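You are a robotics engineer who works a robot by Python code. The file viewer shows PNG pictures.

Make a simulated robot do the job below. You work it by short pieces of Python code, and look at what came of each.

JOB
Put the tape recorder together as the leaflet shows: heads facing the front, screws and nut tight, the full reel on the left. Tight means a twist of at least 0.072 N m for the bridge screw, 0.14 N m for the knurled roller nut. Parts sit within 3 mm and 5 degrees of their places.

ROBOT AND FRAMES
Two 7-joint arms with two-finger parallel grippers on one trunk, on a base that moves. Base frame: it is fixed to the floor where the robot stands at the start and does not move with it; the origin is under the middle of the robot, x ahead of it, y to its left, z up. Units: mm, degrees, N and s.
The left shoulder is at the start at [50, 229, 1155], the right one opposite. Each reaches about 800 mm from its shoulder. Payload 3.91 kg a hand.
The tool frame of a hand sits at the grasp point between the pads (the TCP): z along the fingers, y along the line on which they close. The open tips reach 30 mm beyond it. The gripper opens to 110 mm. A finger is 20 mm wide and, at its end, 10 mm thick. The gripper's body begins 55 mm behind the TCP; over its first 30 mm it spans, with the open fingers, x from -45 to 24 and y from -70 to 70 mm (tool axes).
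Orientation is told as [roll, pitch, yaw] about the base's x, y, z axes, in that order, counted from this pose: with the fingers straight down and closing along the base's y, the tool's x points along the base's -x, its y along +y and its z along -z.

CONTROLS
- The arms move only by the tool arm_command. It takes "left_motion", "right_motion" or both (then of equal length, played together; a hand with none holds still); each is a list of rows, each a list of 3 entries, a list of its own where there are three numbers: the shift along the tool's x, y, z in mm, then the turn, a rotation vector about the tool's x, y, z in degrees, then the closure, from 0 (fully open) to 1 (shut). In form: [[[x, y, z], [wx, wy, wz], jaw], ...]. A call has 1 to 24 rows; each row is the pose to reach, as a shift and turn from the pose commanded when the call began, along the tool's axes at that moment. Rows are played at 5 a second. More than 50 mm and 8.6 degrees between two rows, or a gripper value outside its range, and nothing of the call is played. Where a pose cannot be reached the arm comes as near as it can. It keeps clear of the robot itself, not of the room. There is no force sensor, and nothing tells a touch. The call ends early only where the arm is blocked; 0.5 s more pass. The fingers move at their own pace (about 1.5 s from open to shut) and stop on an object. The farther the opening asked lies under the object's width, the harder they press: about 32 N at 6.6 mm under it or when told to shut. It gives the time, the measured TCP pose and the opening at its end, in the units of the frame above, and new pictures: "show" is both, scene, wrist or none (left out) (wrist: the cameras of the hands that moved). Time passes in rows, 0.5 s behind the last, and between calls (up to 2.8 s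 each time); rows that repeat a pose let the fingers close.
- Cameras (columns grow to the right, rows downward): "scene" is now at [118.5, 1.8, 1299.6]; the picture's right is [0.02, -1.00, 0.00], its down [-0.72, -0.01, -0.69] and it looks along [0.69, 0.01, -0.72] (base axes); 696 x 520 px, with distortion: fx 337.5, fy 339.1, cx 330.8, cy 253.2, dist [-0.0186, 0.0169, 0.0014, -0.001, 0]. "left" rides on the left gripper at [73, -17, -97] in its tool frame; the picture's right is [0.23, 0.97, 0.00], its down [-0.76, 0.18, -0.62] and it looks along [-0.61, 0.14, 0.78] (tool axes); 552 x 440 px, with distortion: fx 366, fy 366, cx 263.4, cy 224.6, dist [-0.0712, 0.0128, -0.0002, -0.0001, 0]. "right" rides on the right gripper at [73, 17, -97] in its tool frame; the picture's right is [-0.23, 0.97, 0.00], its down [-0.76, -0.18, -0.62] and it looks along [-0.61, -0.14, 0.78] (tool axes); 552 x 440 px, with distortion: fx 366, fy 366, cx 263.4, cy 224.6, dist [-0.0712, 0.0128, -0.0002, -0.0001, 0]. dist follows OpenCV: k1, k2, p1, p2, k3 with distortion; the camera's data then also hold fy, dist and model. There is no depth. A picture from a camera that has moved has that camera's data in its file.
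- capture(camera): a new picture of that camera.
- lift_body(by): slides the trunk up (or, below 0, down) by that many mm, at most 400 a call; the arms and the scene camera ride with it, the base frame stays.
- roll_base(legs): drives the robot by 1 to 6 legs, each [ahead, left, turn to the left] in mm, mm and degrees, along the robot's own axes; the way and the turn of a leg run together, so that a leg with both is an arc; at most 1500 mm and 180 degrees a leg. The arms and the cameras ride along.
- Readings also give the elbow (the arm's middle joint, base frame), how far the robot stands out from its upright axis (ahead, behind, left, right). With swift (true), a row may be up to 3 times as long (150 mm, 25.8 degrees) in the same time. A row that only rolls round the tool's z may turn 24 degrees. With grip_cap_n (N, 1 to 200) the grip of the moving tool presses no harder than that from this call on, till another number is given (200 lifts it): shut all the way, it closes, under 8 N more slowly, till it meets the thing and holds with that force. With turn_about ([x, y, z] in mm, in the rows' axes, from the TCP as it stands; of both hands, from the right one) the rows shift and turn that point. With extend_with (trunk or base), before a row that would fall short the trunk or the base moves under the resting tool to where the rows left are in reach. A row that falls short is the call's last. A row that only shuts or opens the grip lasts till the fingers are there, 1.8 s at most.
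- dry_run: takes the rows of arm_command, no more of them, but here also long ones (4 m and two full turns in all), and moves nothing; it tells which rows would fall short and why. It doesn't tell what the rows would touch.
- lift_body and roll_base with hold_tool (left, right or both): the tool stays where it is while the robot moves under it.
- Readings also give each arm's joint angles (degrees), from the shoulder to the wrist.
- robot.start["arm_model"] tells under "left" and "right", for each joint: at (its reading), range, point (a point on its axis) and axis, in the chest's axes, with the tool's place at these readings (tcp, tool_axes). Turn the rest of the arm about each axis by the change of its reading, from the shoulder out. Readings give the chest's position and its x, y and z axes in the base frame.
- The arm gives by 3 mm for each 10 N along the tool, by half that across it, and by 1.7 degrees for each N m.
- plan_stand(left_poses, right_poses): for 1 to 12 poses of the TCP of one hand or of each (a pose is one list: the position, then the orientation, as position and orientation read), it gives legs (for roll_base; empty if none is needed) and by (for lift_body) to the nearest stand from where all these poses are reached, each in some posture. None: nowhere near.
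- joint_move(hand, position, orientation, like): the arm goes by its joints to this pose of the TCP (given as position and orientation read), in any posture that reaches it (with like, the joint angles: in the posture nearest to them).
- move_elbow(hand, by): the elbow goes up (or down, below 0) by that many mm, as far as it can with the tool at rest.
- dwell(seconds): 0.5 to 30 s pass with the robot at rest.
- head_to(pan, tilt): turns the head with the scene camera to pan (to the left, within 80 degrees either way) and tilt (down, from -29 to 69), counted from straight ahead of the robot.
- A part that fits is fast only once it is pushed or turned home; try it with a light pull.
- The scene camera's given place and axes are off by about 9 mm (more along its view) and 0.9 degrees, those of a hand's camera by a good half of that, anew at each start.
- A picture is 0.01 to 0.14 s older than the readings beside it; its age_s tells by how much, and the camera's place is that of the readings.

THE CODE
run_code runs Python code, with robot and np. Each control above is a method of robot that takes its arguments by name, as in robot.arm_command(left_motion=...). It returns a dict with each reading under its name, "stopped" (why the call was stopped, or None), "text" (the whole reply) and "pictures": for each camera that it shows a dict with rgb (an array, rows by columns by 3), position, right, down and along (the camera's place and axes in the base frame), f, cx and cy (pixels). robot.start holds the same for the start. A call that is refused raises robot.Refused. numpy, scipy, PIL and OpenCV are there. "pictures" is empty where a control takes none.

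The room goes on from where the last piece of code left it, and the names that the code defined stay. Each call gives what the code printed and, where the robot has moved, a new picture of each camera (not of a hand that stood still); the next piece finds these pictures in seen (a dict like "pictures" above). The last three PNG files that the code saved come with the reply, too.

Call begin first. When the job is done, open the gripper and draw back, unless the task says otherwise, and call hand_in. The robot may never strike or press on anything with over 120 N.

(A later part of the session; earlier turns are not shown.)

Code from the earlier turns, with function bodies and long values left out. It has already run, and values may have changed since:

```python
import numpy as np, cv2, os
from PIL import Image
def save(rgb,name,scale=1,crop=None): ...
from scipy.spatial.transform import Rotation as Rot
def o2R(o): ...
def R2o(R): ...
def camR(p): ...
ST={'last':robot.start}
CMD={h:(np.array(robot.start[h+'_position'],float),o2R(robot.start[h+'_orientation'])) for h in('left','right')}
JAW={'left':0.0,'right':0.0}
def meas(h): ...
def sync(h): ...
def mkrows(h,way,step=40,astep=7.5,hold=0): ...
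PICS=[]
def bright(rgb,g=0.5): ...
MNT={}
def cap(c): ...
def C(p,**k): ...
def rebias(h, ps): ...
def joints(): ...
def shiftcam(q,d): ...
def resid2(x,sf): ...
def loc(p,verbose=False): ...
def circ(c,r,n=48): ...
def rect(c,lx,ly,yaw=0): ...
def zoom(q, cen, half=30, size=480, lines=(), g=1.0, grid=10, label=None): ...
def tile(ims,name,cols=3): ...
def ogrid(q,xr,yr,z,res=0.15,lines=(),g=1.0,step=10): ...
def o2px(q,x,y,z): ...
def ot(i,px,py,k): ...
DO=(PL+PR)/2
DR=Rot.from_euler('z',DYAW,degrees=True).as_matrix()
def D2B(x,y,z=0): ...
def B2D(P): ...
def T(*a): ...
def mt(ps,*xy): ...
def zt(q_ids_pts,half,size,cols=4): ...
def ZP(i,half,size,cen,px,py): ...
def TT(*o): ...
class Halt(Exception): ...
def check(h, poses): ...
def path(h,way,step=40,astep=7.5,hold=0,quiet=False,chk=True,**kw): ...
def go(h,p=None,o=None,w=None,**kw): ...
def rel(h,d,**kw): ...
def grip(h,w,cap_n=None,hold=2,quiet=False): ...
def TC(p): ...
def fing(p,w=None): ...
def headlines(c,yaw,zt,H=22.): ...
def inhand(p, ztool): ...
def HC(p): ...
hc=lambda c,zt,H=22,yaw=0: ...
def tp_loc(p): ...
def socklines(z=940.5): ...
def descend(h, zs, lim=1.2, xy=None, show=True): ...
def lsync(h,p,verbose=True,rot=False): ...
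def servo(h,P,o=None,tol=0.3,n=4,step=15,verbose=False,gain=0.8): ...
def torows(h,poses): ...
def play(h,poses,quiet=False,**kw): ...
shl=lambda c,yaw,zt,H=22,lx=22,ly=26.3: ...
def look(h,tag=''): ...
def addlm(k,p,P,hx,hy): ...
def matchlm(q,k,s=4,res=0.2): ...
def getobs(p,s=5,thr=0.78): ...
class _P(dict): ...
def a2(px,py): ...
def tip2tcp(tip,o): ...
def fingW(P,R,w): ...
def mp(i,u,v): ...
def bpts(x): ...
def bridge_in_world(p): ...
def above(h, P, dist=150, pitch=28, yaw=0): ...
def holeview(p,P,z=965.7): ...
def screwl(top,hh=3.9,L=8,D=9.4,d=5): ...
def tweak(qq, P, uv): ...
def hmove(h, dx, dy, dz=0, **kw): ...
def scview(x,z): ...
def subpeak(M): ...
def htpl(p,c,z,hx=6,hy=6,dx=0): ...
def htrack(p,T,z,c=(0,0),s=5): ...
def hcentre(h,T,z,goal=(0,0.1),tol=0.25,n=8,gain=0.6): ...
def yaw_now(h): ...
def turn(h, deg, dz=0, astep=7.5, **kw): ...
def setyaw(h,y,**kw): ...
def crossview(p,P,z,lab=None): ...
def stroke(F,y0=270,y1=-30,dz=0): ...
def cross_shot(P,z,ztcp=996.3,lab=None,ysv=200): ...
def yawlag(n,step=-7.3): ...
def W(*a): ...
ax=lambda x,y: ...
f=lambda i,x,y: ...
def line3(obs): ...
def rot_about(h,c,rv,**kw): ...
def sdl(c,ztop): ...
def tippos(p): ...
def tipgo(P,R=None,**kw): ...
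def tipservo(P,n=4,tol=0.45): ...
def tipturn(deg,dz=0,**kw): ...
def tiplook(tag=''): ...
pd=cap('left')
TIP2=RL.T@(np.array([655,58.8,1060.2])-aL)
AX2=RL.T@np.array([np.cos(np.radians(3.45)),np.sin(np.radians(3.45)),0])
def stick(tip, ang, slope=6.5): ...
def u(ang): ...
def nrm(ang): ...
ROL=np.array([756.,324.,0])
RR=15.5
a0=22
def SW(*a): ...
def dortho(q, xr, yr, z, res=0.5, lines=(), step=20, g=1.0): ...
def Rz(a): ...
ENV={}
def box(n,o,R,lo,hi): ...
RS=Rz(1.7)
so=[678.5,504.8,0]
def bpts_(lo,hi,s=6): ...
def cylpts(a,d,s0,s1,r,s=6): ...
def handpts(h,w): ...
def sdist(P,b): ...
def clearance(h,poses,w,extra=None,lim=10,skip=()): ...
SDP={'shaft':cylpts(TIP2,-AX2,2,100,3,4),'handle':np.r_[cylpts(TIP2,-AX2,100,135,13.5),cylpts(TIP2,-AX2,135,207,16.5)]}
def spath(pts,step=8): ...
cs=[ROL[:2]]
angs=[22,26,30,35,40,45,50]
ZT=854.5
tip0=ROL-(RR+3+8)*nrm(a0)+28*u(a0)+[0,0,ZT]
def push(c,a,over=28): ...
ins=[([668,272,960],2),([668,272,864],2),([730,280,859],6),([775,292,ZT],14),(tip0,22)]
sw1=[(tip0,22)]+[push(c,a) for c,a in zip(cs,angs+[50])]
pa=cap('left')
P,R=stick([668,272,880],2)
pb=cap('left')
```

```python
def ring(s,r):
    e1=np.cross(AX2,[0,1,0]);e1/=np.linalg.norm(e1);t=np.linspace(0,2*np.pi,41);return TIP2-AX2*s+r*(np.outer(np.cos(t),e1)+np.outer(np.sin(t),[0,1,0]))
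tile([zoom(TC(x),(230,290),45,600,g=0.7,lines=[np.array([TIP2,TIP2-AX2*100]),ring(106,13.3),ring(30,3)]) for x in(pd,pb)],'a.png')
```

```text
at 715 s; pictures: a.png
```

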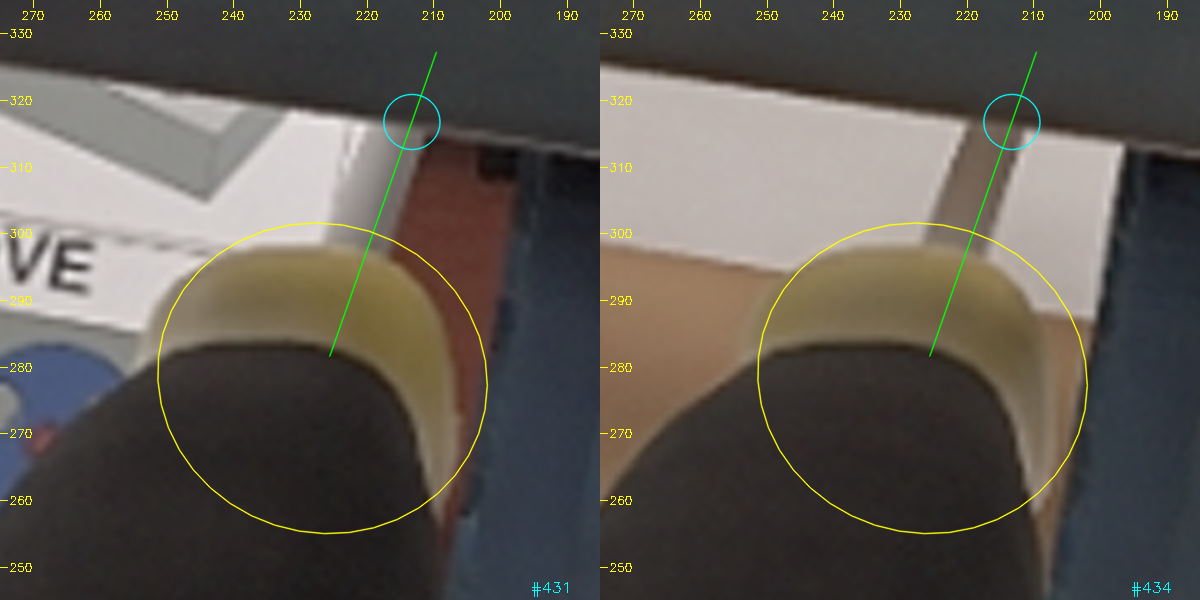

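```python
TIP2=TIP2+[0,1.7,0];ZT=855.5
SDP={'shaft':cylpts(TIP2,-AX2,2,100,3,4),'handle':np.r_[cylpts(TIP2,-AX2,100,135,13.5),cylpts(TIP2,-AX2,135,207,16.5)]}
def sweep(pts,step=8,minclear=0.5):
    poses=spath(pts,step);res=clearance('left',poses,29,SDP,lim=6)
    if res and min(v[0] for v in res.values())<minclear: raise Halt('clearance')
    ok,t=check('left',poses)
    if not ok: raise Halt(t)
    r=play('left',poses+[poses[-1]])
    if r['stopped']: raise Halt('stopped')
def peek(y=340,yaw=0,x=470,z=925,pitch=-42):
    go('left',[x,y,z],[0,pitch,yaw],hold=1,quiet=True);return cap('left')
tip0=ROL-(RR+3+8)*nrm(a0)+28*u(a0)+[0,0,ZT]
sweep([([668,272,880],2),([668,272,864],2),([730,280,859],6),([775,292,ZT],14),(tip0,22)],12)
seq=[(tip0,22)]+[push(c,a) for c,a in zip(cs[:4],angs[:4])]
sweep(seq,5)
t,a=seq[-1];t2=t-12*nrm(a)
sweep([(t,a),(t2,a),([715,315,862],20),([660,305,872],10),([640,305,900],5)],12)
pa=peek(290,10)
save(bright(np.rot90(pa['rgb'],2),0.55),'a.png',2.5,(0,70,552,440))
```

```text
clearance (mm, step of 15): [(('shaft', 'table'), (2.4, 14)), (('handle', 'matL'), (3.5, 8))]
left pos [619.2 238.4 900.9] ori [ -0.2 -11.8  21.9] open 28.5 err [-0.83 -1.08 -0.22] t 719.0 stopped None
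clearance (mm, step of 17): [(('shaft', 'table'), (2.4, 16)), (('handle', 'matL'), (5.4, 16))]
left pos [613.6 266.2 900.5] ori [ -0.2 -11.6  34.8] open 28.5 err [-0.71  0.13 -0.62] t 722.7 stopped None
clearance (mm, step of 16): [(('shaft', 'table'), (2.4, 0)), (('handle', 'matL'), (5.4, 1))]
left pos [452. 287. 946.] ori [  0.3 -11.3   4.7] open 28.5 err [-3.06 -0.88  0.38] t 726.2 stopped None
at 728 s; pictures: scene, left, a.png
```

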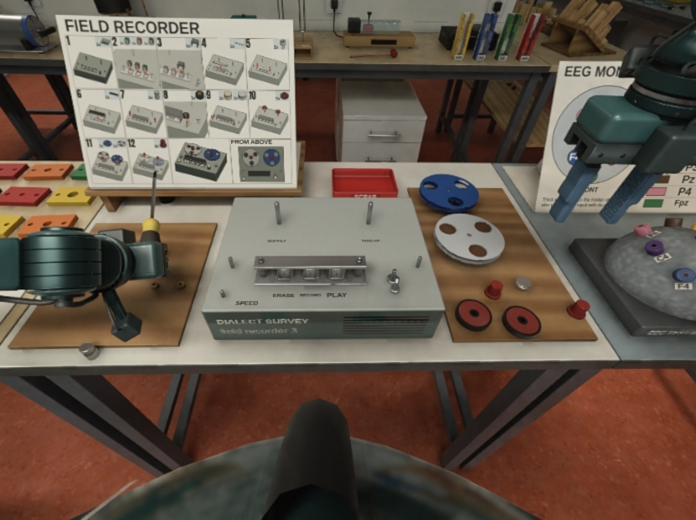

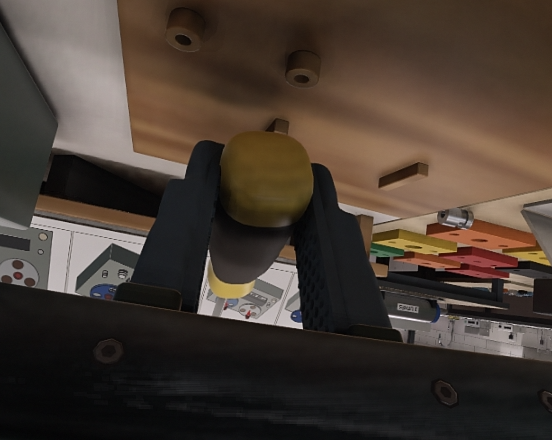

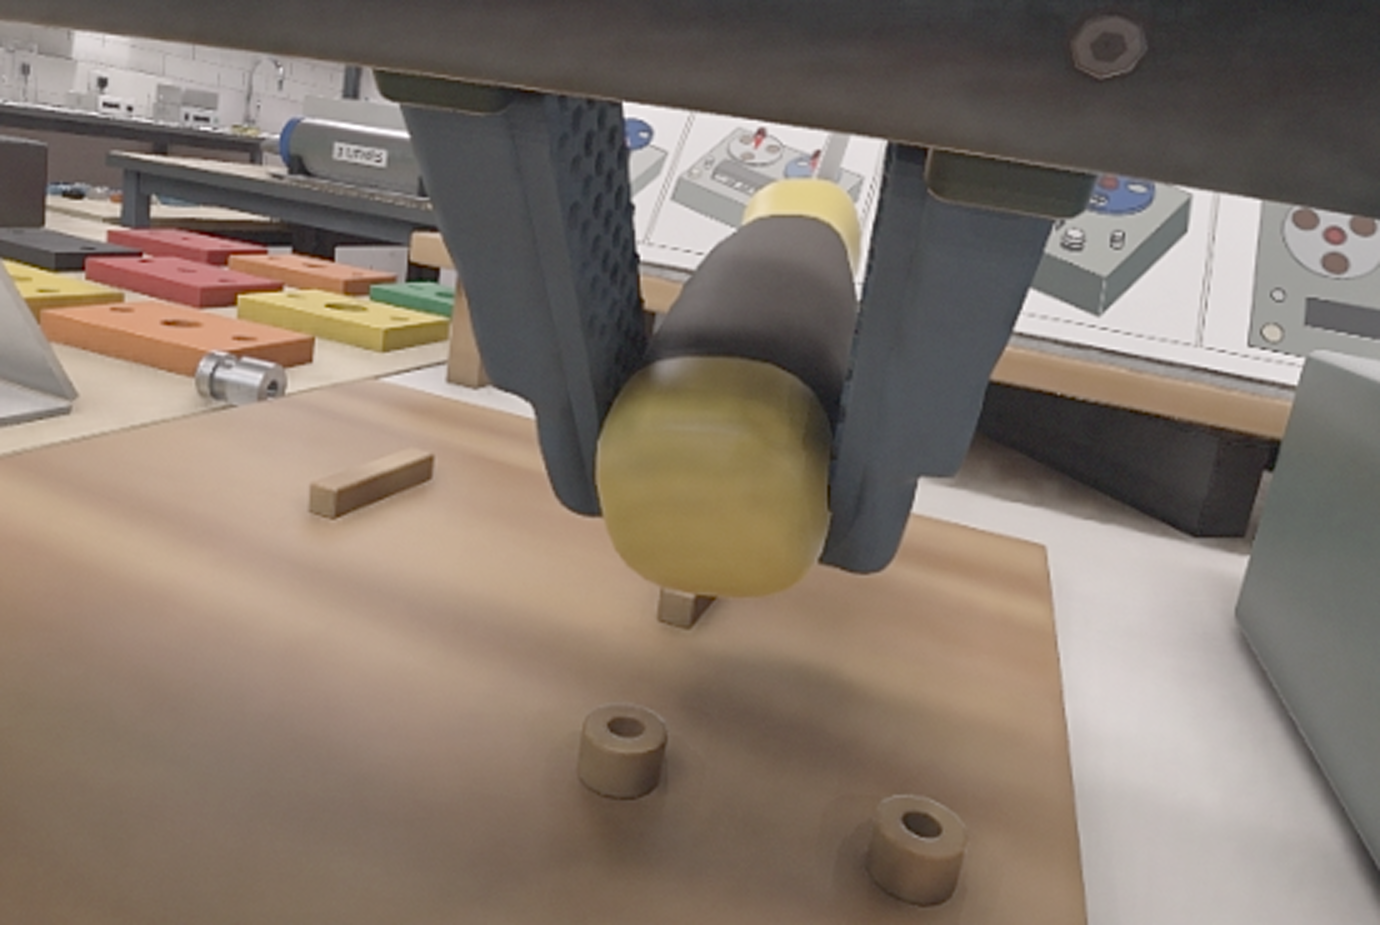

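```python
import inspect
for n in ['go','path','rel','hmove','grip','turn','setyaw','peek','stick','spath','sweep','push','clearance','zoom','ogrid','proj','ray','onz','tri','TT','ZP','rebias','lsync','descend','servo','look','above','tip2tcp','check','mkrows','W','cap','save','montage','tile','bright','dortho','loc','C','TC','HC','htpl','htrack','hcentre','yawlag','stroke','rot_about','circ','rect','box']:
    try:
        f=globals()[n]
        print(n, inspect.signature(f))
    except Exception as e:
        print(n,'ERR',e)
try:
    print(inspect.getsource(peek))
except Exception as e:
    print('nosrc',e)
print(CMD)
print(TIP2,AX2,SDP,ZT)
print(joints())
```

```text
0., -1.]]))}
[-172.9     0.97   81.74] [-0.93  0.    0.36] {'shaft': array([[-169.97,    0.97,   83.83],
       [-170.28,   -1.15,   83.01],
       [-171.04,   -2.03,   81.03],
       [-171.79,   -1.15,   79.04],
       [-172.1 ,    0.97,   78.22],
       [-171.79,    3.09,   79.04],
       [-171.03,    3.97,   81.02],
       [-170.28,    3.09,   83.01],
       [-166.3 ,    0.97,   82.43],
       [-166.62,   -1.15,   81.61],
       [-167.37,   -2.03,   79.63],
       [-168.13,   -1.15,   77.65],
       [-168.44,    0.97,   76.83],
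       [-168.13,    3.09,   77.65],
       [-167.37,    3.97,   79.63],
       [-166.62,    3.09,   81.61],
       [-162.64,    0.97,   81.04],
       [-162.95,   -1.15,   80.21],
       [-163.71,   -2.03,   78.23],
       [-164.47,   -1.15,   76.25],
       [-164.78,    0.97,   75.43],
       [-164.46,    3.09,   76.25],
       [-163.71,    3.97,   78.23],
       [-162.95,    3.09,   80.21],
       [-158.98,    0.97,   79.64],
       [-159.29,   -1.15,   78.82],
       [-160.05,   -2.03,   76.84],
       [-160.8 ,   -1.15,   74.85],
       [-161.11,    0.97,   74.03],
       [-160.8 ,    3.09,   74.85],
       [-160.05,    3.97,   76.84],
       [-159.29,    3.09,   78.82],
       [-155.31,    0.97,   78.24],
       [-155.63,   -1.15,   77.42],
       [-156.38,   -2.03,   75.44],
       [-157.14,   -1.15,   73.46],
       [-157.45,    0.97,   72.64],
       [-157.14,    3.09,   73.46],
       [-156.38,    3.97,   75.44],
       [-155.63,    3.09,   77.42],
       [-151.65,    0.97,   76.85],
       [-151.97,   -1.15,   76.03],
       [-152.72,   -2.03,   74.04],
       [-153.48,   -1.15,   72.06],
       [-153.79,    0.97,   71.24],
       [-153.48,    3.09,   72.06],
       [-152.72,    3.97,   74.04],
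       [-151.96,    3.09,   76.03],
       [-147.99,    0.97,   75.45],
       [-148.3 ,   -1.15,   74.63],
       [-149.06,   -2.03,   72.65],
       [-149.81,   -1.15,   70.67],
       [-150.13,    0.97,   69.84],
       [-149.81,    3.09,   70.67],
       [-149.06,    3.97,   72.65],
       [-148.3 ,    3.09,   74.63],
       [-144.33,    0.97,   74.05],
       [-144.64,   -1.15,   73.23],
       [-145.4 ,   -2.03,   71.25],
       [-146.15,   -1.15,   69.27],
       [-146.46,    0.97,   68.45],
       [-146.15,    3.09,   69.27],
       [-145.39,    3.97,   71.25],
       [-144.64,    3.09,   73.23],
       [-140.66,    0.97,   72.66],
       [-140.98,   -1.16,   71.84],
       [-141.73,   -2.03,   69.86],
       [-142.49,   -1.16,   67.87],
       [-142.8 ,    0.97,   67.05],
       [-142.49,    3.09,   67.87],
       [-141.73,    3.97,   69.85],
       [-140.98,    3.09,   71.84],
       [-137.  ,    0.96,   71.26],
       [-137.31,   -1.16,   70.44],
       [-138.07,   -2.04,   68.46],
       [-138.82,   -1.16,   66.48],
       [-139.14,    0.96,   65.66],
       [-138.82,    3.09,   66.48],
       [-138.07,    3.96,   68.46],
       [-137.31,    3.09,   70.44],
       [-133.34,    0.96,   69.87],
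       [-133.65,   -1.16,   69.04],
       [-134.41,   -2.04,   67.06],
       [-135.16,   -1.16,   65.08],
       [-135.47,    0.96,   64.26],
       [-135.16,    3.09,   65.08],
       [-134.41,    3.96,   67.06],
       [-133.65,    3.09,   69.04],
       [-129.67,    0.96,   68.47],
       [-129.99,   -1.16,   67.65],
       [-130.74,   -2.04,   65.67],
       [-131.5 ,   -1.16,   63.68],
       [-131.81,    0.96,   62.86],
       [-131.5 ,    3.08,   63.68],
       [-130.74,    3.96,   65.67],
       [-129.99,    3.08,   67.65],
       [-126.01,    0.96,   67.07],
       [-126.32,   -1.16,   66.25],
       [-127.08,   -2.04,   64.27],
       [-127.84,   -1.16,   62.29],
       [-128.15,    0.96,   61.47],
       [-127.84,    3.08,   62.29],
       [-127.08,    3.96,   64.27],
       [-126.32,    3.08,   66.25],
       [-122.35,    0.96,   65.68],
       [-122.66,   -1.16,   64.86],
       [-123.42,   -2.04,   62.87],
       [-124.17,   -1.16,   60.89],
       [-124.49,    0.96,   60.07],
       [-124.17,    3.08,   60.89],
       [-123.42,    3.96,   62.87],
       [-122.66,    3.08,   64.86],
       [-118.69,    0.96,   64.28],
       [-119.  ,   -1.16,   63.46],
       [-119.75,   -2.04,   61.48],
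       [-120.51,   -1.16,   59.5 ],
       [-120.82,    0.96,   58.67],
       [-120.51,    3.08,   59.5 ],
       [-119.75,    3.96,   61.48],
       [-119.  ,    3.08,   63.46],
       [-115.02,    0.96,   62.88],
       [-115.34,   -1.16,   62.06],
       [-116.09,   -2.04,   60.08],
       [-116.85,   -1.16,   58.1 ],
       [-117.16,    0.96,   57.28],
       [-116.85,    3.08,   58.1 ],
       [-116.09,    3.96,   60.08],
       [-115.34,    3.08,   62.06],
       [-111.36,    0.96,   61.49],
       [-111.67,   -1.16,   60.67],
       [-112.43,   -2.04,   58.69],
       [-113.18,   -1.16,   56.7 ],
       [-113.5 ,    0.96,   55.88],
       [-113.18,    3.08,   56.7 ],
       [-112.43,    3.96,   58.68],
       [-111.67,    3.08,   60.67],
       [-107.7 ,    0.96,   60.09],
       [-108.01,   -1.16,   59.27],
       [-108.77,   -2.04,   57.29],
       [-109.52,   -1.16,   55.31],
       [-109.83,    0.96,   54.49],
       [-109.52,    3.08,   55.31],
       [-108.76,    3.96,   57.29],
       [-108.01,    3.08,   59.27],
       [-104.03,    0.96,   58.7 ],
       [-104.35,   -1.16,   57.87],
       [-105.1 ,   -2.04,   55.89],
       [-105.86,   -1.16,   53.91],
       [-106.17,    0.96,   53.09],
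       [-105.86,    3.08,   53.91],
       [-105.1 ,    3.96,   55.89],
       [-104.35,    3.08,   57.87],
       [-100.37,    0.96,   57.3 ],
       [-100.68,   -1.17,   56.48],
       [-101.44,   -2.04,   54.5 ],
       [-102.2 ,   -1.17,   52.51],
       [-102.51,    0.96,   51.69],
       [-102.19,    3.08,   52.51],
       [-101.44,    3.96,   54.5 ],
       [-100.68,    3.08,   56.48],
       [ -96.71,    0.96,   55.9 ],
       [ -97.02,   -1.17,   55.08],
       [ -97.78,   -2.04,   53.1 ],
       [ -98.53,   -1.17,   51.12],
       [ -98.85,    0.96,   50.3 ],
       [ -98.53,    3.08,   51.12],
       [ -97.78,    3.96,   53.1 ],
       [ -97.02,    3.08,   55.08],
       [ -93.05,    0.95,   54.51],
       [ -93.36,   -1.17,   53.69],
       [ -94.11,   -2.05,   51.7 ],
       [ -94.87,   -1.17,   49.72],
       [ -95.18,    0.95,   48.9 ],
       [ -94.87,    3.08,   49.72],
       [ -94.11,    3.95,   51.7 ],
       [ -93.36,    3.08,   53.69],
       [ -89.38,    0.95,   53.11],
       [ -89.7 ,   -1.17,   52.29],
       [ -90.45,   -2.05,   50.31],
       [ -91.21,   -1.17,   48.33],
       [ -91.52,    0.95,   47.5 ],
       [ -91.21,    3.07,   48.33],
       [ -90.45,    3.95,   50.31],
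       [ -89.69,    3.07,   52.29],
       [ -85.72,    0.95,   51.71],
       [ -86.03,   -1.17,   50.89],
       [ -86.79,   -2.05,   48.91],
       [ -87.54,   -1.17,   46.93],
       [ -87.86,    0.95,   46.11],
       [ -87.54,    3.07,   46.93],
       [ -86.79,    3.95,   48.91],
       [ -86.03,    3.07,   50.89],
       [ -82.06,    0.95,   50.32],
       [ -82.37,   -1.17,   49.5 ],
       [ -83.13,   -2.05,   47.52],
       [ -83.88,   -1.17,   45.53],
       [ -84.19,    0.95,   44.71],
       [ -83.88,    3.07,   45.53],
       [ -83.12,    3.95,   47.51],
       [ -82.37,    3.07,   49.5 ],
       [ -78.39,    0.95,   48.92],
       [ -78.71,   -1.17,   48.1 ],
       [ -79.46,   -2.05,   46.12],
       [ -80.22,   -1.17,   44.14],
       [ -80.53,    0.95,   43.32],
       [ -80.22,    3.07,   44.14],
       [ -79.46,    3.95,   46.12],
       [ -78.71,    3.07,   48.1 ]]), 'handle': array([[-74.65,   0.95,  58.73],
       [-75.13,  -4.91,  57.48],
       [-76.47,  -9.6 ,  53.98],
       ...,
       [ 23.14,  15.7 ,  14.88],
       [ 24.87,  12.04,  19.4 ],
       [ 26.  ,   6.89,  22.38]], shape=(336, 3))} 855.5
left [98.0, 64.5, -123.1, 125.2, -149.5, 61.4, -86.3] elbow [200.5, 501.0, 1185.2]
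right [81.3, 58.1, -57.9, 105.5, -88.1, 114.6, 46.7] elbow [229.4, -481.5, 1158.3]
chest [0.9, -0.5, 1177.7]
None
at 728 s; pictures: none, as the robot has not moved
```

```python
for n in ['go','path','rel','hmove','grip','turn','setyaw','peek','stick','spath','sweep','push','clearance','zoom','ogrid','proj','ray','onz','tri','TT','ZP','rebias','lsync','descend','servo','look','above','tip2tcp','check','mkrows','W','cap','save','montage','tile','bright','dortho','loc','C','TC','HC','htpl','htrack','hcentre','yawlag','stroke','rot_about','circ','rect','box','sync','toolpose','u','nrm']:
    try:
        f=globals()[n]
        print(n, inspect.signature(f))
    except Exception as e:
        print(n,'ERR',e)
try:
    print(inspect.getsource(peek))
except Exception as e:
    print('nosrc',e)
print({k:(np.round(v[0],1),np.round(R2o(v[1]),1),v[2:]) if isinstance(v,(list,tuple)) else {kk:(vv if np.size(vv)<10 else '..') for kk,vv in v.items()} for k,v in CMD.items()})
print(list(ENV.keys()) if isinstance(ENV,dict) else type(ENV))
print(list(PICS.keys()), list(seen.keys()))
```

```text
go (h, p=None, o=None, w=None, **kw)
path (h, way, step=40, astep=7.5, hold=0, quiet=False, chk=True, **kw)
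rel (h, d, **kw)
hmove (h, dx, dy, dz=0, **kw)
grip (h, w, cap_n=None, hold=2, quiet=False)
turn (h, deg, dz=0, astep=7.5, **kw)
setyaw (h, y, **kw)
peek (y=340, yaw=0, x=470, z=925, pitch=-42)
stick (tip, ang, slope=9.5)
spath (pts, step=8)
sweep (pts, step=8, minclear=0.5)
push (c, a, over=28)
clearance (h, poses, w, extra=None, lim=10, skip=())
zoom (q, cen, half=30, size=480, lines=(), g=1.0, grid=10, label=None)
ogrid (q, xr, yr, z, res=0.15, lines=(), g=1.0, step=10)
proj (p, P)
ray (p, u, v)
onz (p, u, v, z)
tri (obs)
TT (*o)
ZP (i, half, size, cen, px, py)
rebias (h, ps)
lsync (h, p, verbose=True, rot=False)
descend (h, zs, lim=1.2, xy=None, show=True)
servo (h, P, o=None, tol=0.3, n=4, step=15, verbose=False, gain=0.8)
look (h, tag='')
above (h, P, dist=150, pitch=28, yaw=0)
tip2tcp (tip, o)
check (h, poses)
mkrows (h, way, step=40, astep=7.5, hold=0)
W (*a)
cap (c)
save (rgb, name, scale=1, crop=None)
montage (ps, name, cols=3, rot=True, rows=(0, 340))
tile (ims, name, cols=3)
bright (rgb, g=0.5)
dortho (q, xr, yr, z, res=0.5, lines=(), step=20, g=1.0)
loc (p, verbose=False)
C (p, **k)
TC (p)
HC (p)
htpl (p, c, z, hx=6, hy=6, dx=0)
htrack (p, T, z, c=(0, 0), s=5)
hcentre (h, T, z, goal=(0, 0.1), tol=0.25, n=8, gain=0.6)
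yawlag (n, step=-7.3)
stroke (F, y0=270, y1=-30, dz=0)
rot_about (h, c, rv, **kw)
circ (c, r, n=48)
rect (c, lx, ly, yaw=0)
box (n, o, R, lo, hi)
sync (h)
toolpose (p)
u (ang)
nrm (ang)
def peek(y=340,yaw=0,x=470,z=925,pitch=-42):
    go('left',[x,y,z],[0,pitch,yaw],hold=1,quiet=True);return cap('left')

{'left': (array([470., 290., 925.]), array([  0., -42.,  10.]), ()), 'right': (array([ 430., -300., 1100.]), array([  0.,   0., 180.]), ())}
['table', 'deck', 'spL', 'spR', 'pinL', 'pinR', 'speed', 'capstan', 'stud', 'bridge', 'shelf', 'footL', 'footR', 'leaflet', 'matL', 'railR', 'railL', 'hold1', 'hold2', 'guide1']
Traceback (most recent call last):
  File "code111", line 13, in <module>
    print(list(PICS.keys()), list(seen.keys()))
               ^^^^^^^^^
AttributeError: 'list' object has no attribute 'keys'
at 728 s; pictures: none, as the robot has not moved
```

```python
poses=mkrows('left',W(([470,330,925],[0,-42,-12])))
clearance('left',poses,29,SDP,lim=15)
p=peek(330,-12)
q=C(p)
im=zoom(q,[732,372,857],half=90,size=720,g=0.55,lines=[circ([732,372,850.5],15.5),circ([732,372,864],15.5)])
Image.fromarray(im).save('a.png')
```

```text
clearance (mm, step of 3): []
at 729 s; pictures: scene, left, a.png
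```

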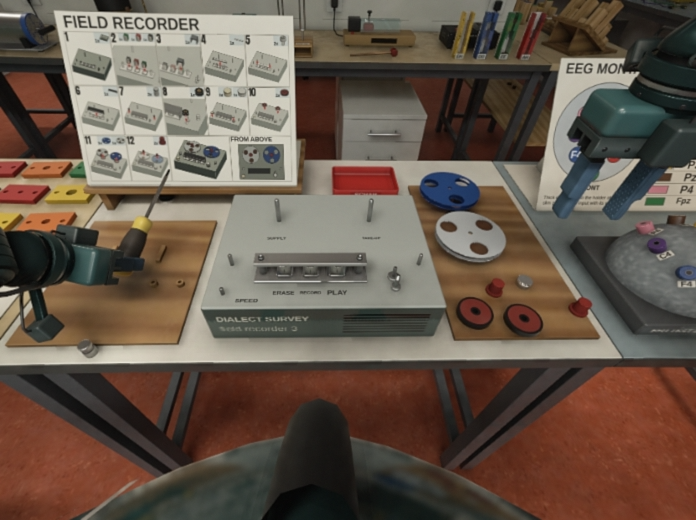

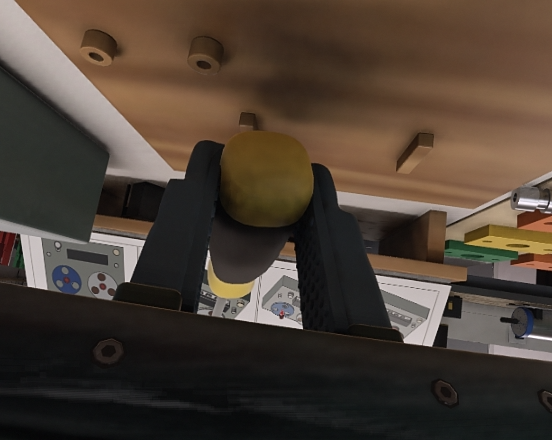

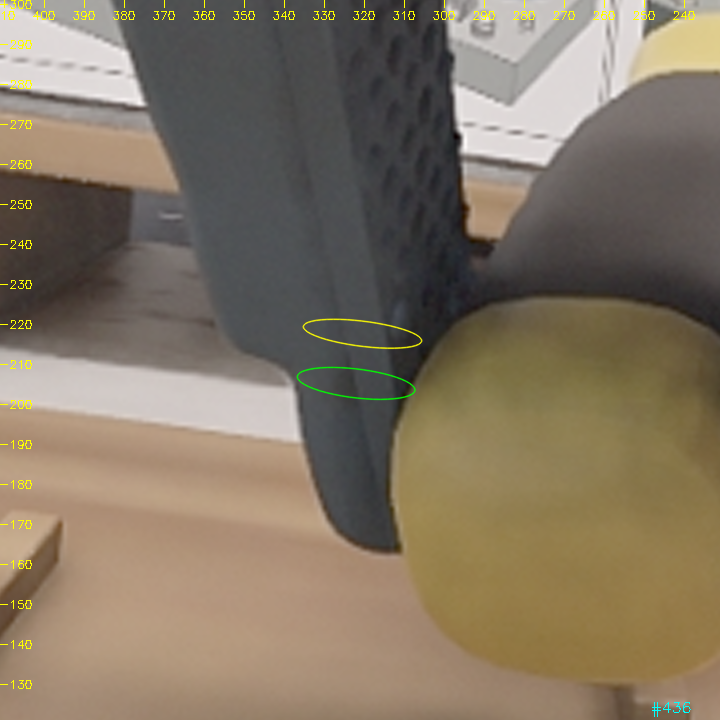

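```python
poses=mkrows('left',W(([470,340,925],[0,-42,-27])))
clearance('left',poses,29,SDP,lim=15)
p=peek(340,-27)
q=C(p)
im=zoom(q,[732,372,857],half=70,size=720,g=0.55,lines=[circ([732,372,850.5],15.5),circ([732,372,864],15.5)])
Image.fromarray(im).save('a.png')
```

```text
clearance (mm, step of 2): []
at 730 s; pictures: scene, left, a.png
```

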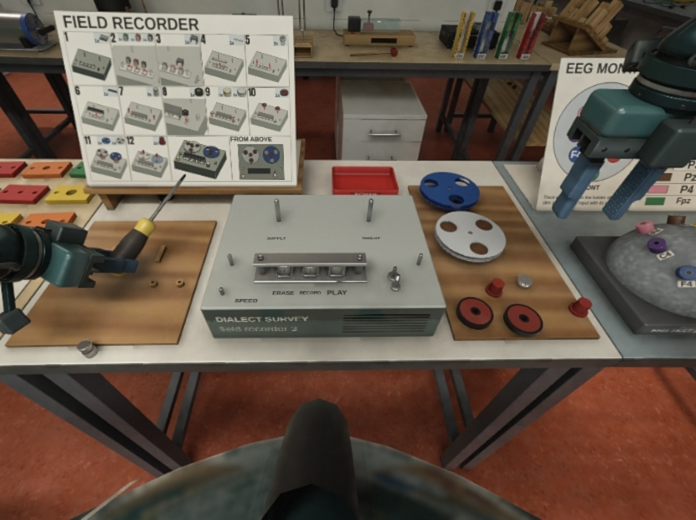

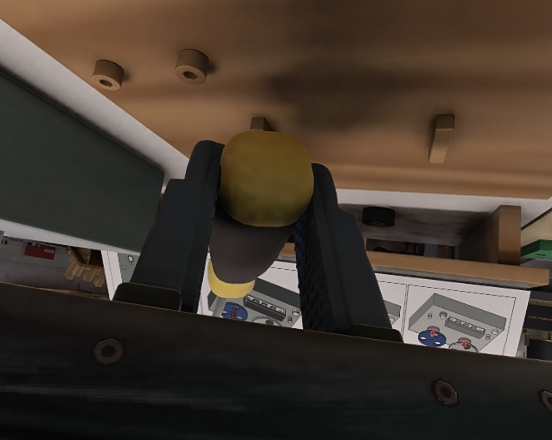

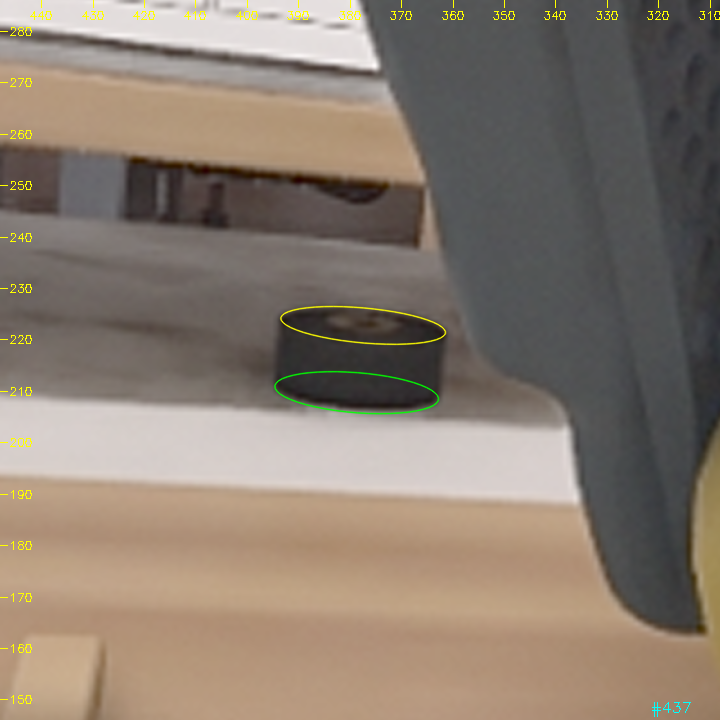

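```python
print(RR, {k:ENV[k] for k in ['matL','footL','shelf']})
pts=[([640,305,900],5),([668,272,880],2),([668,272,864],2),([730,280,859],6),([775,292,ZT],14),push((748,345),26),push((734,369),35),push((722,387),40),push((710,401),45),push((698,414),50),push((686,424),52),push((674,434),54)]
poses=spath(pts);res=clearance('left',poses,29,SDP,lim=8)
for t,a in pts: print(np.round(t,0),a,np.round(stick(t,a)[0],0))
p0,R0=stick(*pts[0])
clearance('left',mkrows('left',W((p0,R0))),29,SDP,lim=15)
```

```text
15.5 {'matL': (array([647.8, 234. ,   0. ]), array([[ 1.  , -0.03,  0.  ],
       [ 0.03,  1.  ,  0.  ],
       [ 0.  ,  0.  ,  1.  ]]), array([-285.,    0.,  850.]), array([  0. , 245. , 857.6])), 'footL': (array([678.5, 504.8,   0. ]), array([[ 1.  , -0.03,  0.  ],
       [ 0.03,  1.  ,  0.  ],
       [ 0.  ,  0.  ,  1.  ]]), array([  5., -36., 850.]), array([205., -20., 899.])), 'shelf': (array([678.5, 504.8,   0. ]), array([[ 1.  , -0.03,  0.  ],
       [ 0.03,  1.  ,  0.  ],
       [ 0.  ,  0.  ,  1.  ]]), array([   0. , -445. ,  898.5]), array([212.,   0., 909.]))}
clearance (mm, step of 50): [(('handle', 'matL'), (1.8, 49)), (('shaft', 'table'), (2.4, 49)), (('shaft', 'matL'), (7.0, 7)), (('handle', 'table'), (8.0, 49))]
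[640 305 900] 5 [455. 288. 946.]
[668 272 880] 2 [482. 265. 926.]
[668 272 864] 2 [482. 265. 910.]
[730 280 859] 6 [545. 260. 905.]
[775. 292. 856.] 14 [595. 246. 901.]
[781. 341. 856.] 26 [615. 258. 901.]
[768. 370. 856.] 35 [616. 263. 901.]
[755. 391. 856.] 40 [614. 271. 901.]
[743. 408. 856.] 45 [612. 276. 901.]
[730. 424. 856.] 50 [611. 281. 901.]
[718. 435. 856.] 52 [604. 288. 901.]
[705. 446. 856.] 54 [597. 295. 901.]
clearance (mm, step of 11): [(('shaft', 'table'), (-669.3, 10)), (('cam', 'table'), (-640.3, 10)), (('handle', 'table'), (-602.3, 10)), (('finger', 'table'), (-587.2, 10)), (('wrist', 'table'), (-562.1, 10)), (('body', 'table'), (-541.1, 10)), (('shaft', 'shelf'), (-199.0, 8)), (('cam', 'shelf'), (-196.2, 9)), (('handle', 'shelf'), (-189.5, 10)), (('cam', 'leaflet'), (-187.6, 9)), (('finger', 'shelf'), (-186.1, 10)), (('shaft', 'leaflet'), (-185.5, 8)), (('handle', 'leaflet'), (-176.1, 10)), (('finger', 'leaflet'), (-172.6, 10)), (('wrist', 'shelf'), (-161.8, 10)), (('wrist', 'leaflet'), (-148.4, 10)), (('body', 'shelf'), (-141.4, 10)), (('body', 'leaflet'), (-127.9, 10)), (('cam', 'matL'), (-103.3, 0)), (('shaft', 'matL'), (-100.9, 0)), (('body', 'matL'), (-91.2, 7)), (('cam', 'deck'), (-89.1, 0)), (('shaft', 'deck'), (-87.8, 0)), (('handle', 'matL'), (-79.2, 8)), (('finger', 'matL'), (-78.1, 8)), (('body', 'deck'), (-77.6, 6)), (('wrist', 'matL'), (-74.7, 9)), (('handle', 'deck'), (-64.8, 8)), (('finger', 'deck'), (-63.7, 8)), (('wrist', 'deck'), (-60.3, 9)), (('shaft', 'spL'), (-16.0, 10)), (('shaft', 'spR'), (-16.0, 10)), (('shaft', 'bridge'), (-9.7, 9)), (('shaft', 'capstan'), (-9.7, 9)), (('shaft', 'stud'), (-9.7, 9)), (('shaft', 'pinL'), (-4.8, 9)), (('shaft', 'pinR'), (-4.8, 9)), (('shaft', 'hold1'), (-2.2, 9)), (('shaft', 'footL'), (-1.7, 0)),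 (('shaft', 'footR'), (-1.7, 0)), (('shaft', 'speed'), (-0.2, 8)), (('handle', 'spL'), (12.8, 10)), (('handle', 'spR'), (12.8, 10)), (('handle', 'bridge'), (12.8, 10)), (('finger', 'spL'), (14.9, 10)), (('finger', 'spR'), (14.9, 10)), (('finger', 'bridge'), (14.9, 10))]
at 730 s; pictures: none, as the robot has not moved
```

```python
res=clearance('left',mkrows('left',[(p0,R0,None)]),29,SDP,lim=15)
assert not res or min(v[0] for v in res.values())>3
go('left',p0,R0,hold=1,quiet=True)
ps=[cap('left') for i in range(1)]
print(meas('left')[0],CMD['left'][0])
sweep(pts[:-1])
print(meas('left')[0],CMD['left'][0])
p=cap('left');save(bright(p['rgb'][::-1,::-1],0.55),'a.png',1.5)
```

```text
clearance (mm, step of 6): []
STOPPED/SHORT None [-0.66  1.12  1.08] 12.47362266834078
Traceback (most recent call last):
  File "code116", line 3, in <module>
    go('left',p0,R0,hold=1,quiet=True)
    ~~^^^^^^^^^^^^^^^^^^^^^^^^^^^^^^^^
  File "code26", line 17, in go
    def go(h,p=None,o=None,w=None,**kw): return path(h,[(p,o,w)],**kw)
                                                ~~~~^^^^^^^^^^^^^^^^^^
  File "code26", line 15, in path
    if r['stopped']: raise Halt('stopped')
                     ^^^^^^^^^^^^^^^^^^^^^
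Halt: stopped
at 731 s; pictures: scene, left
```

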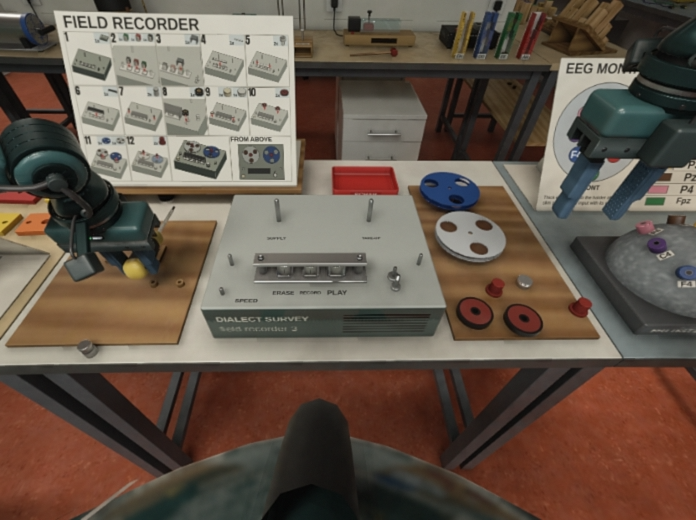

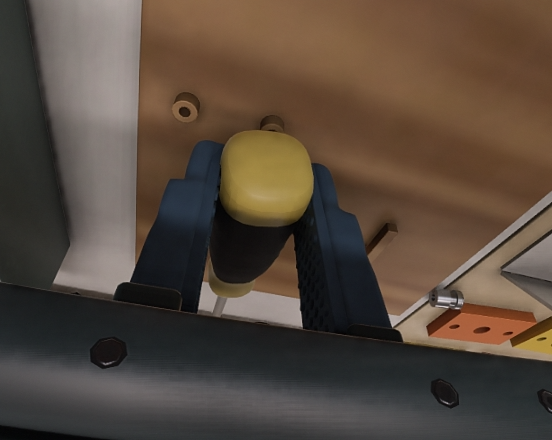

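```python
print(ST['last']['text'])
print(meas('left')[0],R2o(meas('left')[1]),CMD['left'][0],R2o(CMD['left'][1]),R2o(R0))
joints()
```

```text
clock: 731.3
left_position: [454.4, 289.0, 946.7]
left_orientation: [0.3, -11.5, 4.8]
left_opening: 28.5
left_joint angles: [109.5, 60.0, -121.4, 112.3, -96.6, 67.0, -122.6]
left_elbow: [214.0, 487.9, 1217.5]
right_position: [430.2, -298.9, 1099.3]
right_orientation: [-0.1, 0.4, 179.7]
right_opening: 49.7
right_joint angles: [82.0, 57.8, -57.7, 105.1, -87.7, 115.4, 46.8]
right_elbow: [228.3, -483.2, 1157.6]
left joints allow a turn about the tool's z of: [50.0, -290.0]
trunk travel left (down, up): [-392.0, 111.0]
robot x, y, heading: [0.3, 1.3, 0.1]
stands out: [530.0, 295.0, 560.0, 554.0]
chest position: [0.1, 0.1, 1171.0]
chest axes: [[1.0, 0.0, 0.0], [0.0, 1.0, -0.0002], [0.0, 0.0002, 1.0]]
head pan, tilt: [1.2, 46.1]
[454.4 289.  946.7] [  0.3 -11.5   4.8] [454.4 289.  946.7] [  0.3 -11.5   4.8] [0. 0. 0.]
left [109.5, 60.0, -121.4, 112.3, -96.6, 67.0, -122.6] elbow [214.0, 487.9, 1217.5]
right [82.0, 57.8, -57.7, 105.1, -87.7, 115.4, 46.8] elbow [228.3, -483.2, 1157.6]
chest [0.1, 0.1, 1171.0]
at 731 s; pictures: none, as the robot has not moved
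```

```python
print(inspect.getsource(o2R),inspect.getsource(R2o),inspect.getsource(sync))
Rtarget=R0.copy()
R0=np.diag([-1.,1.,-1.])
sync('left')
print(R2o(Rtarget),R2o(CMD['left'][1]),CMD['left'][0],R2o(CMD['right'][1]))
pp_,RR_=stick([640,305,900],5);print(pp_,R2o(RR_), np.abs(RR_-Rtarget).max())
CMD['left']=(pp_,RR_)
# list the globals that my helpers depend on, so that I do not overwrite them again
import types
used=set()
for k,f in list(globals().items()):
    if isinstance(f,types.FunctionType) and f.__code__.co_filename.startswith('code'):
        def names(c):
            s=set(c.co_names)
            for x in c.co_consts:
                if isinstance(x,types.CodeType): s|=names(x)
            return s
        used|={n for n in names(f.__code__) if n in globals()}
print(sorted(n for n in used if not isinstance(globals()[n],(types.FunctionType,types.ModuleType))))
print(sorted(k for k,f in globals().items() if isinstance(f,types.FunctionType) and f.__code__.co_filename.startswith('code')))
```

```text
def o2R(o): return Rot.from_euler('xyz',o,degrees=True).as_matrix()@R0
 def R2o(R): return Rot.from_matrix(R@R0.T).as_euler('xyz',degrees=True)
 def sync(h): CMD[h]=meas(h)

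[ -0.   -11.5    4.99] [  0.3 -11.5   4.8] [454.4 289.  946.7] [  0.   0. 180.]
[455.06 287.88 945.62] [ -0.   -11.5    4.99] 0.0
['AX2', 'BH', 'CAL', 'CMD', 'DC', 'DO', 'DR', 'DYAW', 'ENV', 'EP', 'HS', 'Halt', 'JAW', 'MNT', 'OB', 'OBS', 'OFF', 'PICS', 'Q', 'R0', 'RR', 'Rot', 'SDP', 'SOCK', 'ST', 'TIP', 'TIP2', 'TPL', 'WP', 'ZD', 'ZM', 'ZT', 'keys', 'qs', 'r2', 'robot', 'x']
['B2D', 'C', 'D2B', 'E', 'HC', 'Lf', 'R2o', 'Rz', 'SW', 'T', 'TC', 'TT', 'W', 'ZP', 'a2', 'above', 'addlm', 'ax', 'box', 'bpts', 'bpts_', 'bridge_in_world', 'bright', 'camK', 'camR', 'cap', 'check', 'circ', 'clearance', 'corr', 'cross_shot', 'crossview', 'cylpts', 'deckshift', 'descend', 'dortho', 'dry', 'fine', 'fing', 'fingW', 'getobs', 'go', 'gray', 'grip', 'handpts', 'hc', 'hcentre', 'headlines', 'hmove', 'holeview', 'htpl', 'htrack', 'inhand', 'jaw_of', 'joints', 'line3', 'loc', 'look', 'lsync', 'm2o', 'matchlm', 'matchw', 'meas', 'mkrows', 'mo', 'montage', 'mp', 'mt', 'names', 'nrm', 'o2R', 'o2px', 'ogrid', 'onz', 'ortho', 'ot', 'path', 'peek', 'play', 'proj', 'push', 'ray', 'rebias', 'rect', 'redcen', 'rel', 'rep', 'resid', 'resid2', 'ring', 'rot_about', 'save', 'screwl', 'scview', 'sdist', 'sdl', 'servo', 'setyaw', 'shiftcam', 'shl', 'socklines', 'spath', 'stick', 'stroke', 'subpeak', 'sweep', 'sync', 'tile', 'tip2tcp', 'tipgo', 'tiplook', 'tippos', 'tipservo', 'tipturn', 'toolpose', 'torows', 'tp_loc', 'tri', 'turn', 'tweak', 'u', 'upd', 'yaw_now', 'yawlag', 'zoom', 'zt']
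at 731 s; pictures: none, as the robot has not moved
```

```python
sweep(pts[:-1])
print(meas('left')[0],CMD['left'][0])
p=cap('left');save(bright(p['rgb'][::-1,::-1],0.55),'a.png',1.5)
```

```text
clearance (mm, step of 47): [(('shaft', 'table'), (2.4, 46)), (('handle', 'matL'), (3.2, 17))]
left pos [604.9 287.6 901.3] ori [  0.  -11.4  51.6] open 28.5 err [ 0.7  -0.14  0.18] t 742.0 stopped None
[604.9 287.6 901.3] [604.2  287.74 901.12]
at 742 s; pictures: scene, left, a.png
```

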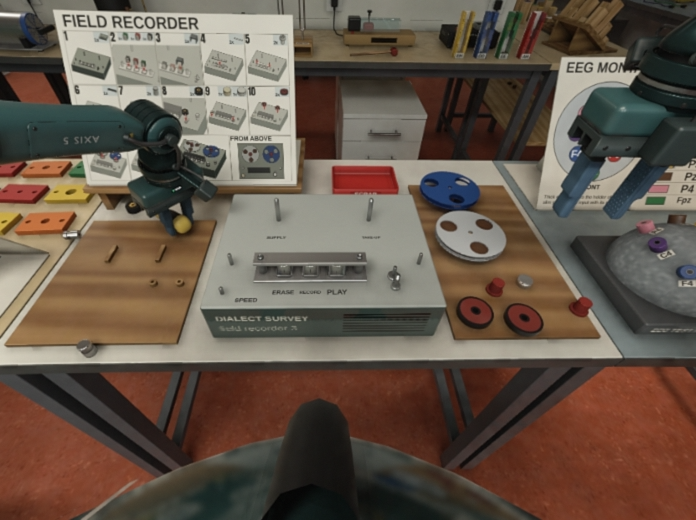

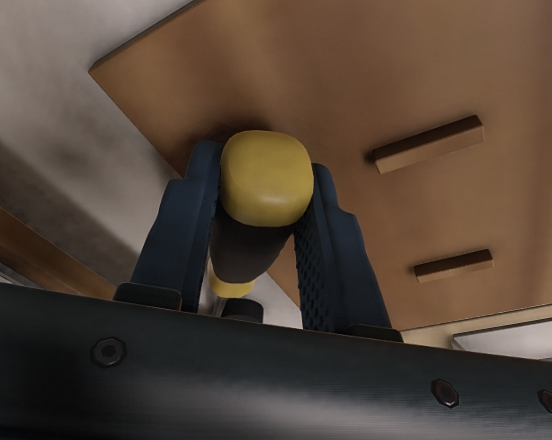

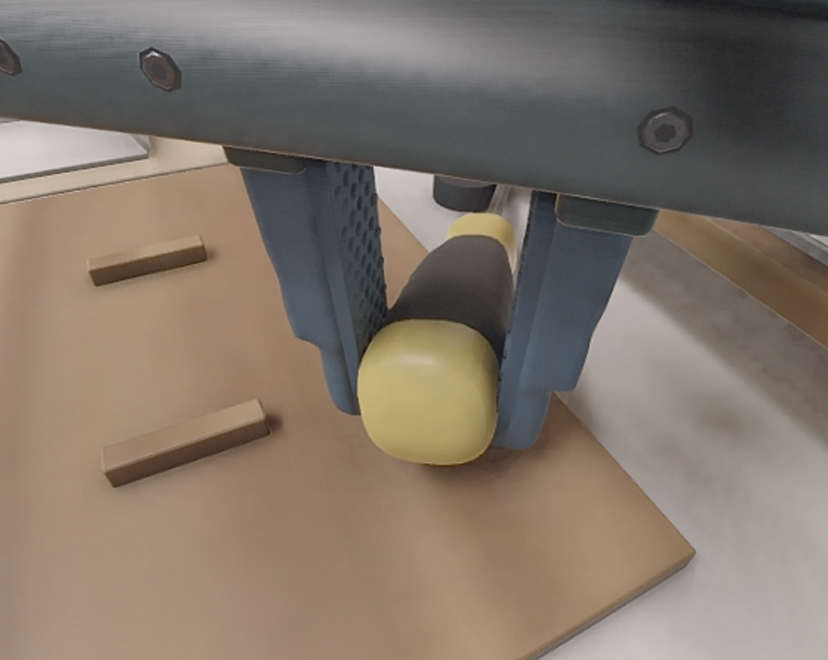

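```python
a_=pts[-2];b_=(pts[-1][0]+[0,0,0.5],54)
back=(b_[0]-6*np.r_[nrm(54)[:2],0],54)
out1=(back[0]+[-22,-30,12],52)
out2=([660,385,885],40)
out3=([650,330,900],10)
sweep([a_,b_,back,out1,out2,out3])
p=cap('left');save(bright(p['rgb'][::-1,::-1],0.55),'a.png',1.5)
```

```text
clearance (mm, step of 27): [(('handle', 'matL'), (2.3, 2)), (('shaft', 'table'), (2.5, 0))]
left pos [467.7 296.8 946.1] ori [  0.2 -11.6   9.7] open 28.5 err [ 0.45 -0.03  0.48] t 748.4 stopped None
at 748 s; pictures: scene, left, a.png
```

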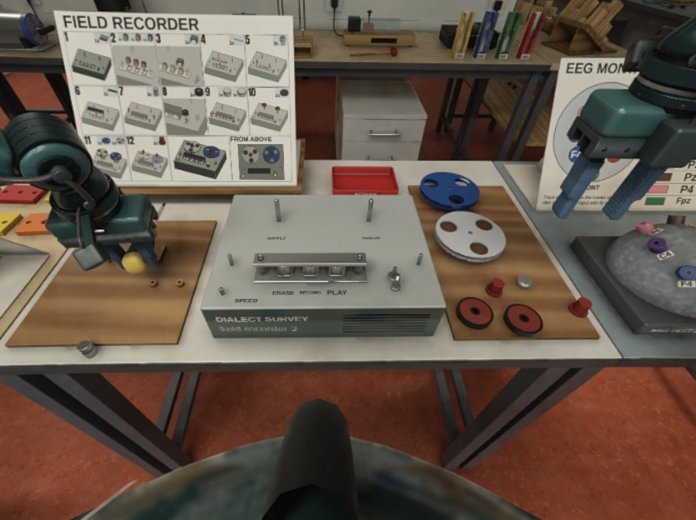

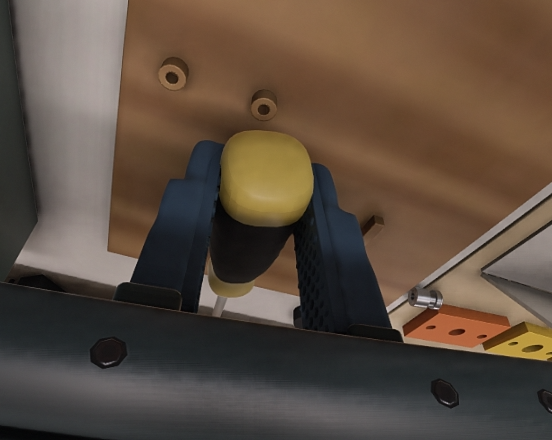

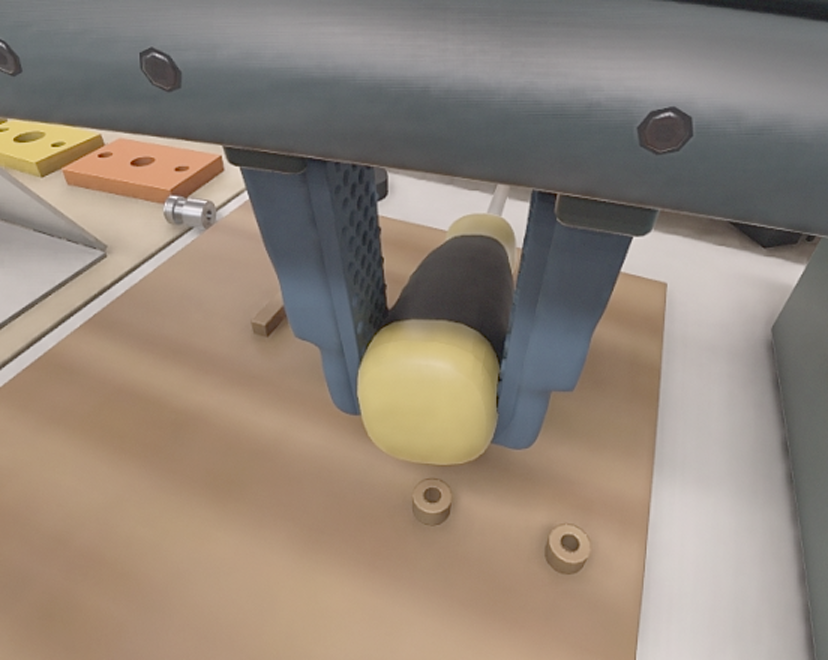

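```python
def covbox(A_,hd,L=170,Wd=40,H=38,z0=850.5):
    a=np.array([A_[0],A_[1],z0]);e1=np.array([np.cos(np.radians(hd)),np.sin(np.radians(hd)),0]);e2=np.array([e1[1],-e1[0],0]);up=np.array([0,0,H])
    b=np.array([a,a+L*e1,a+L*e1+Wd*e2,a+Wd*e2,a])
    return [b,b+up]
res=clearance('left',mkrows('left',W(([470,300,925],[0,-42,22]))),29,SDP,lim=15)
p=peek(300,22)
q=C(p)
im=zoom(q,[770,200,865],half=90,size=900,g=0.45,lines=covbox((728,179),40.2))
Image.fromarray(im).save('a.png')
```

```text
clearance (mm, step of 5): []
at 750 s; pictures: scene, left, a.png
```

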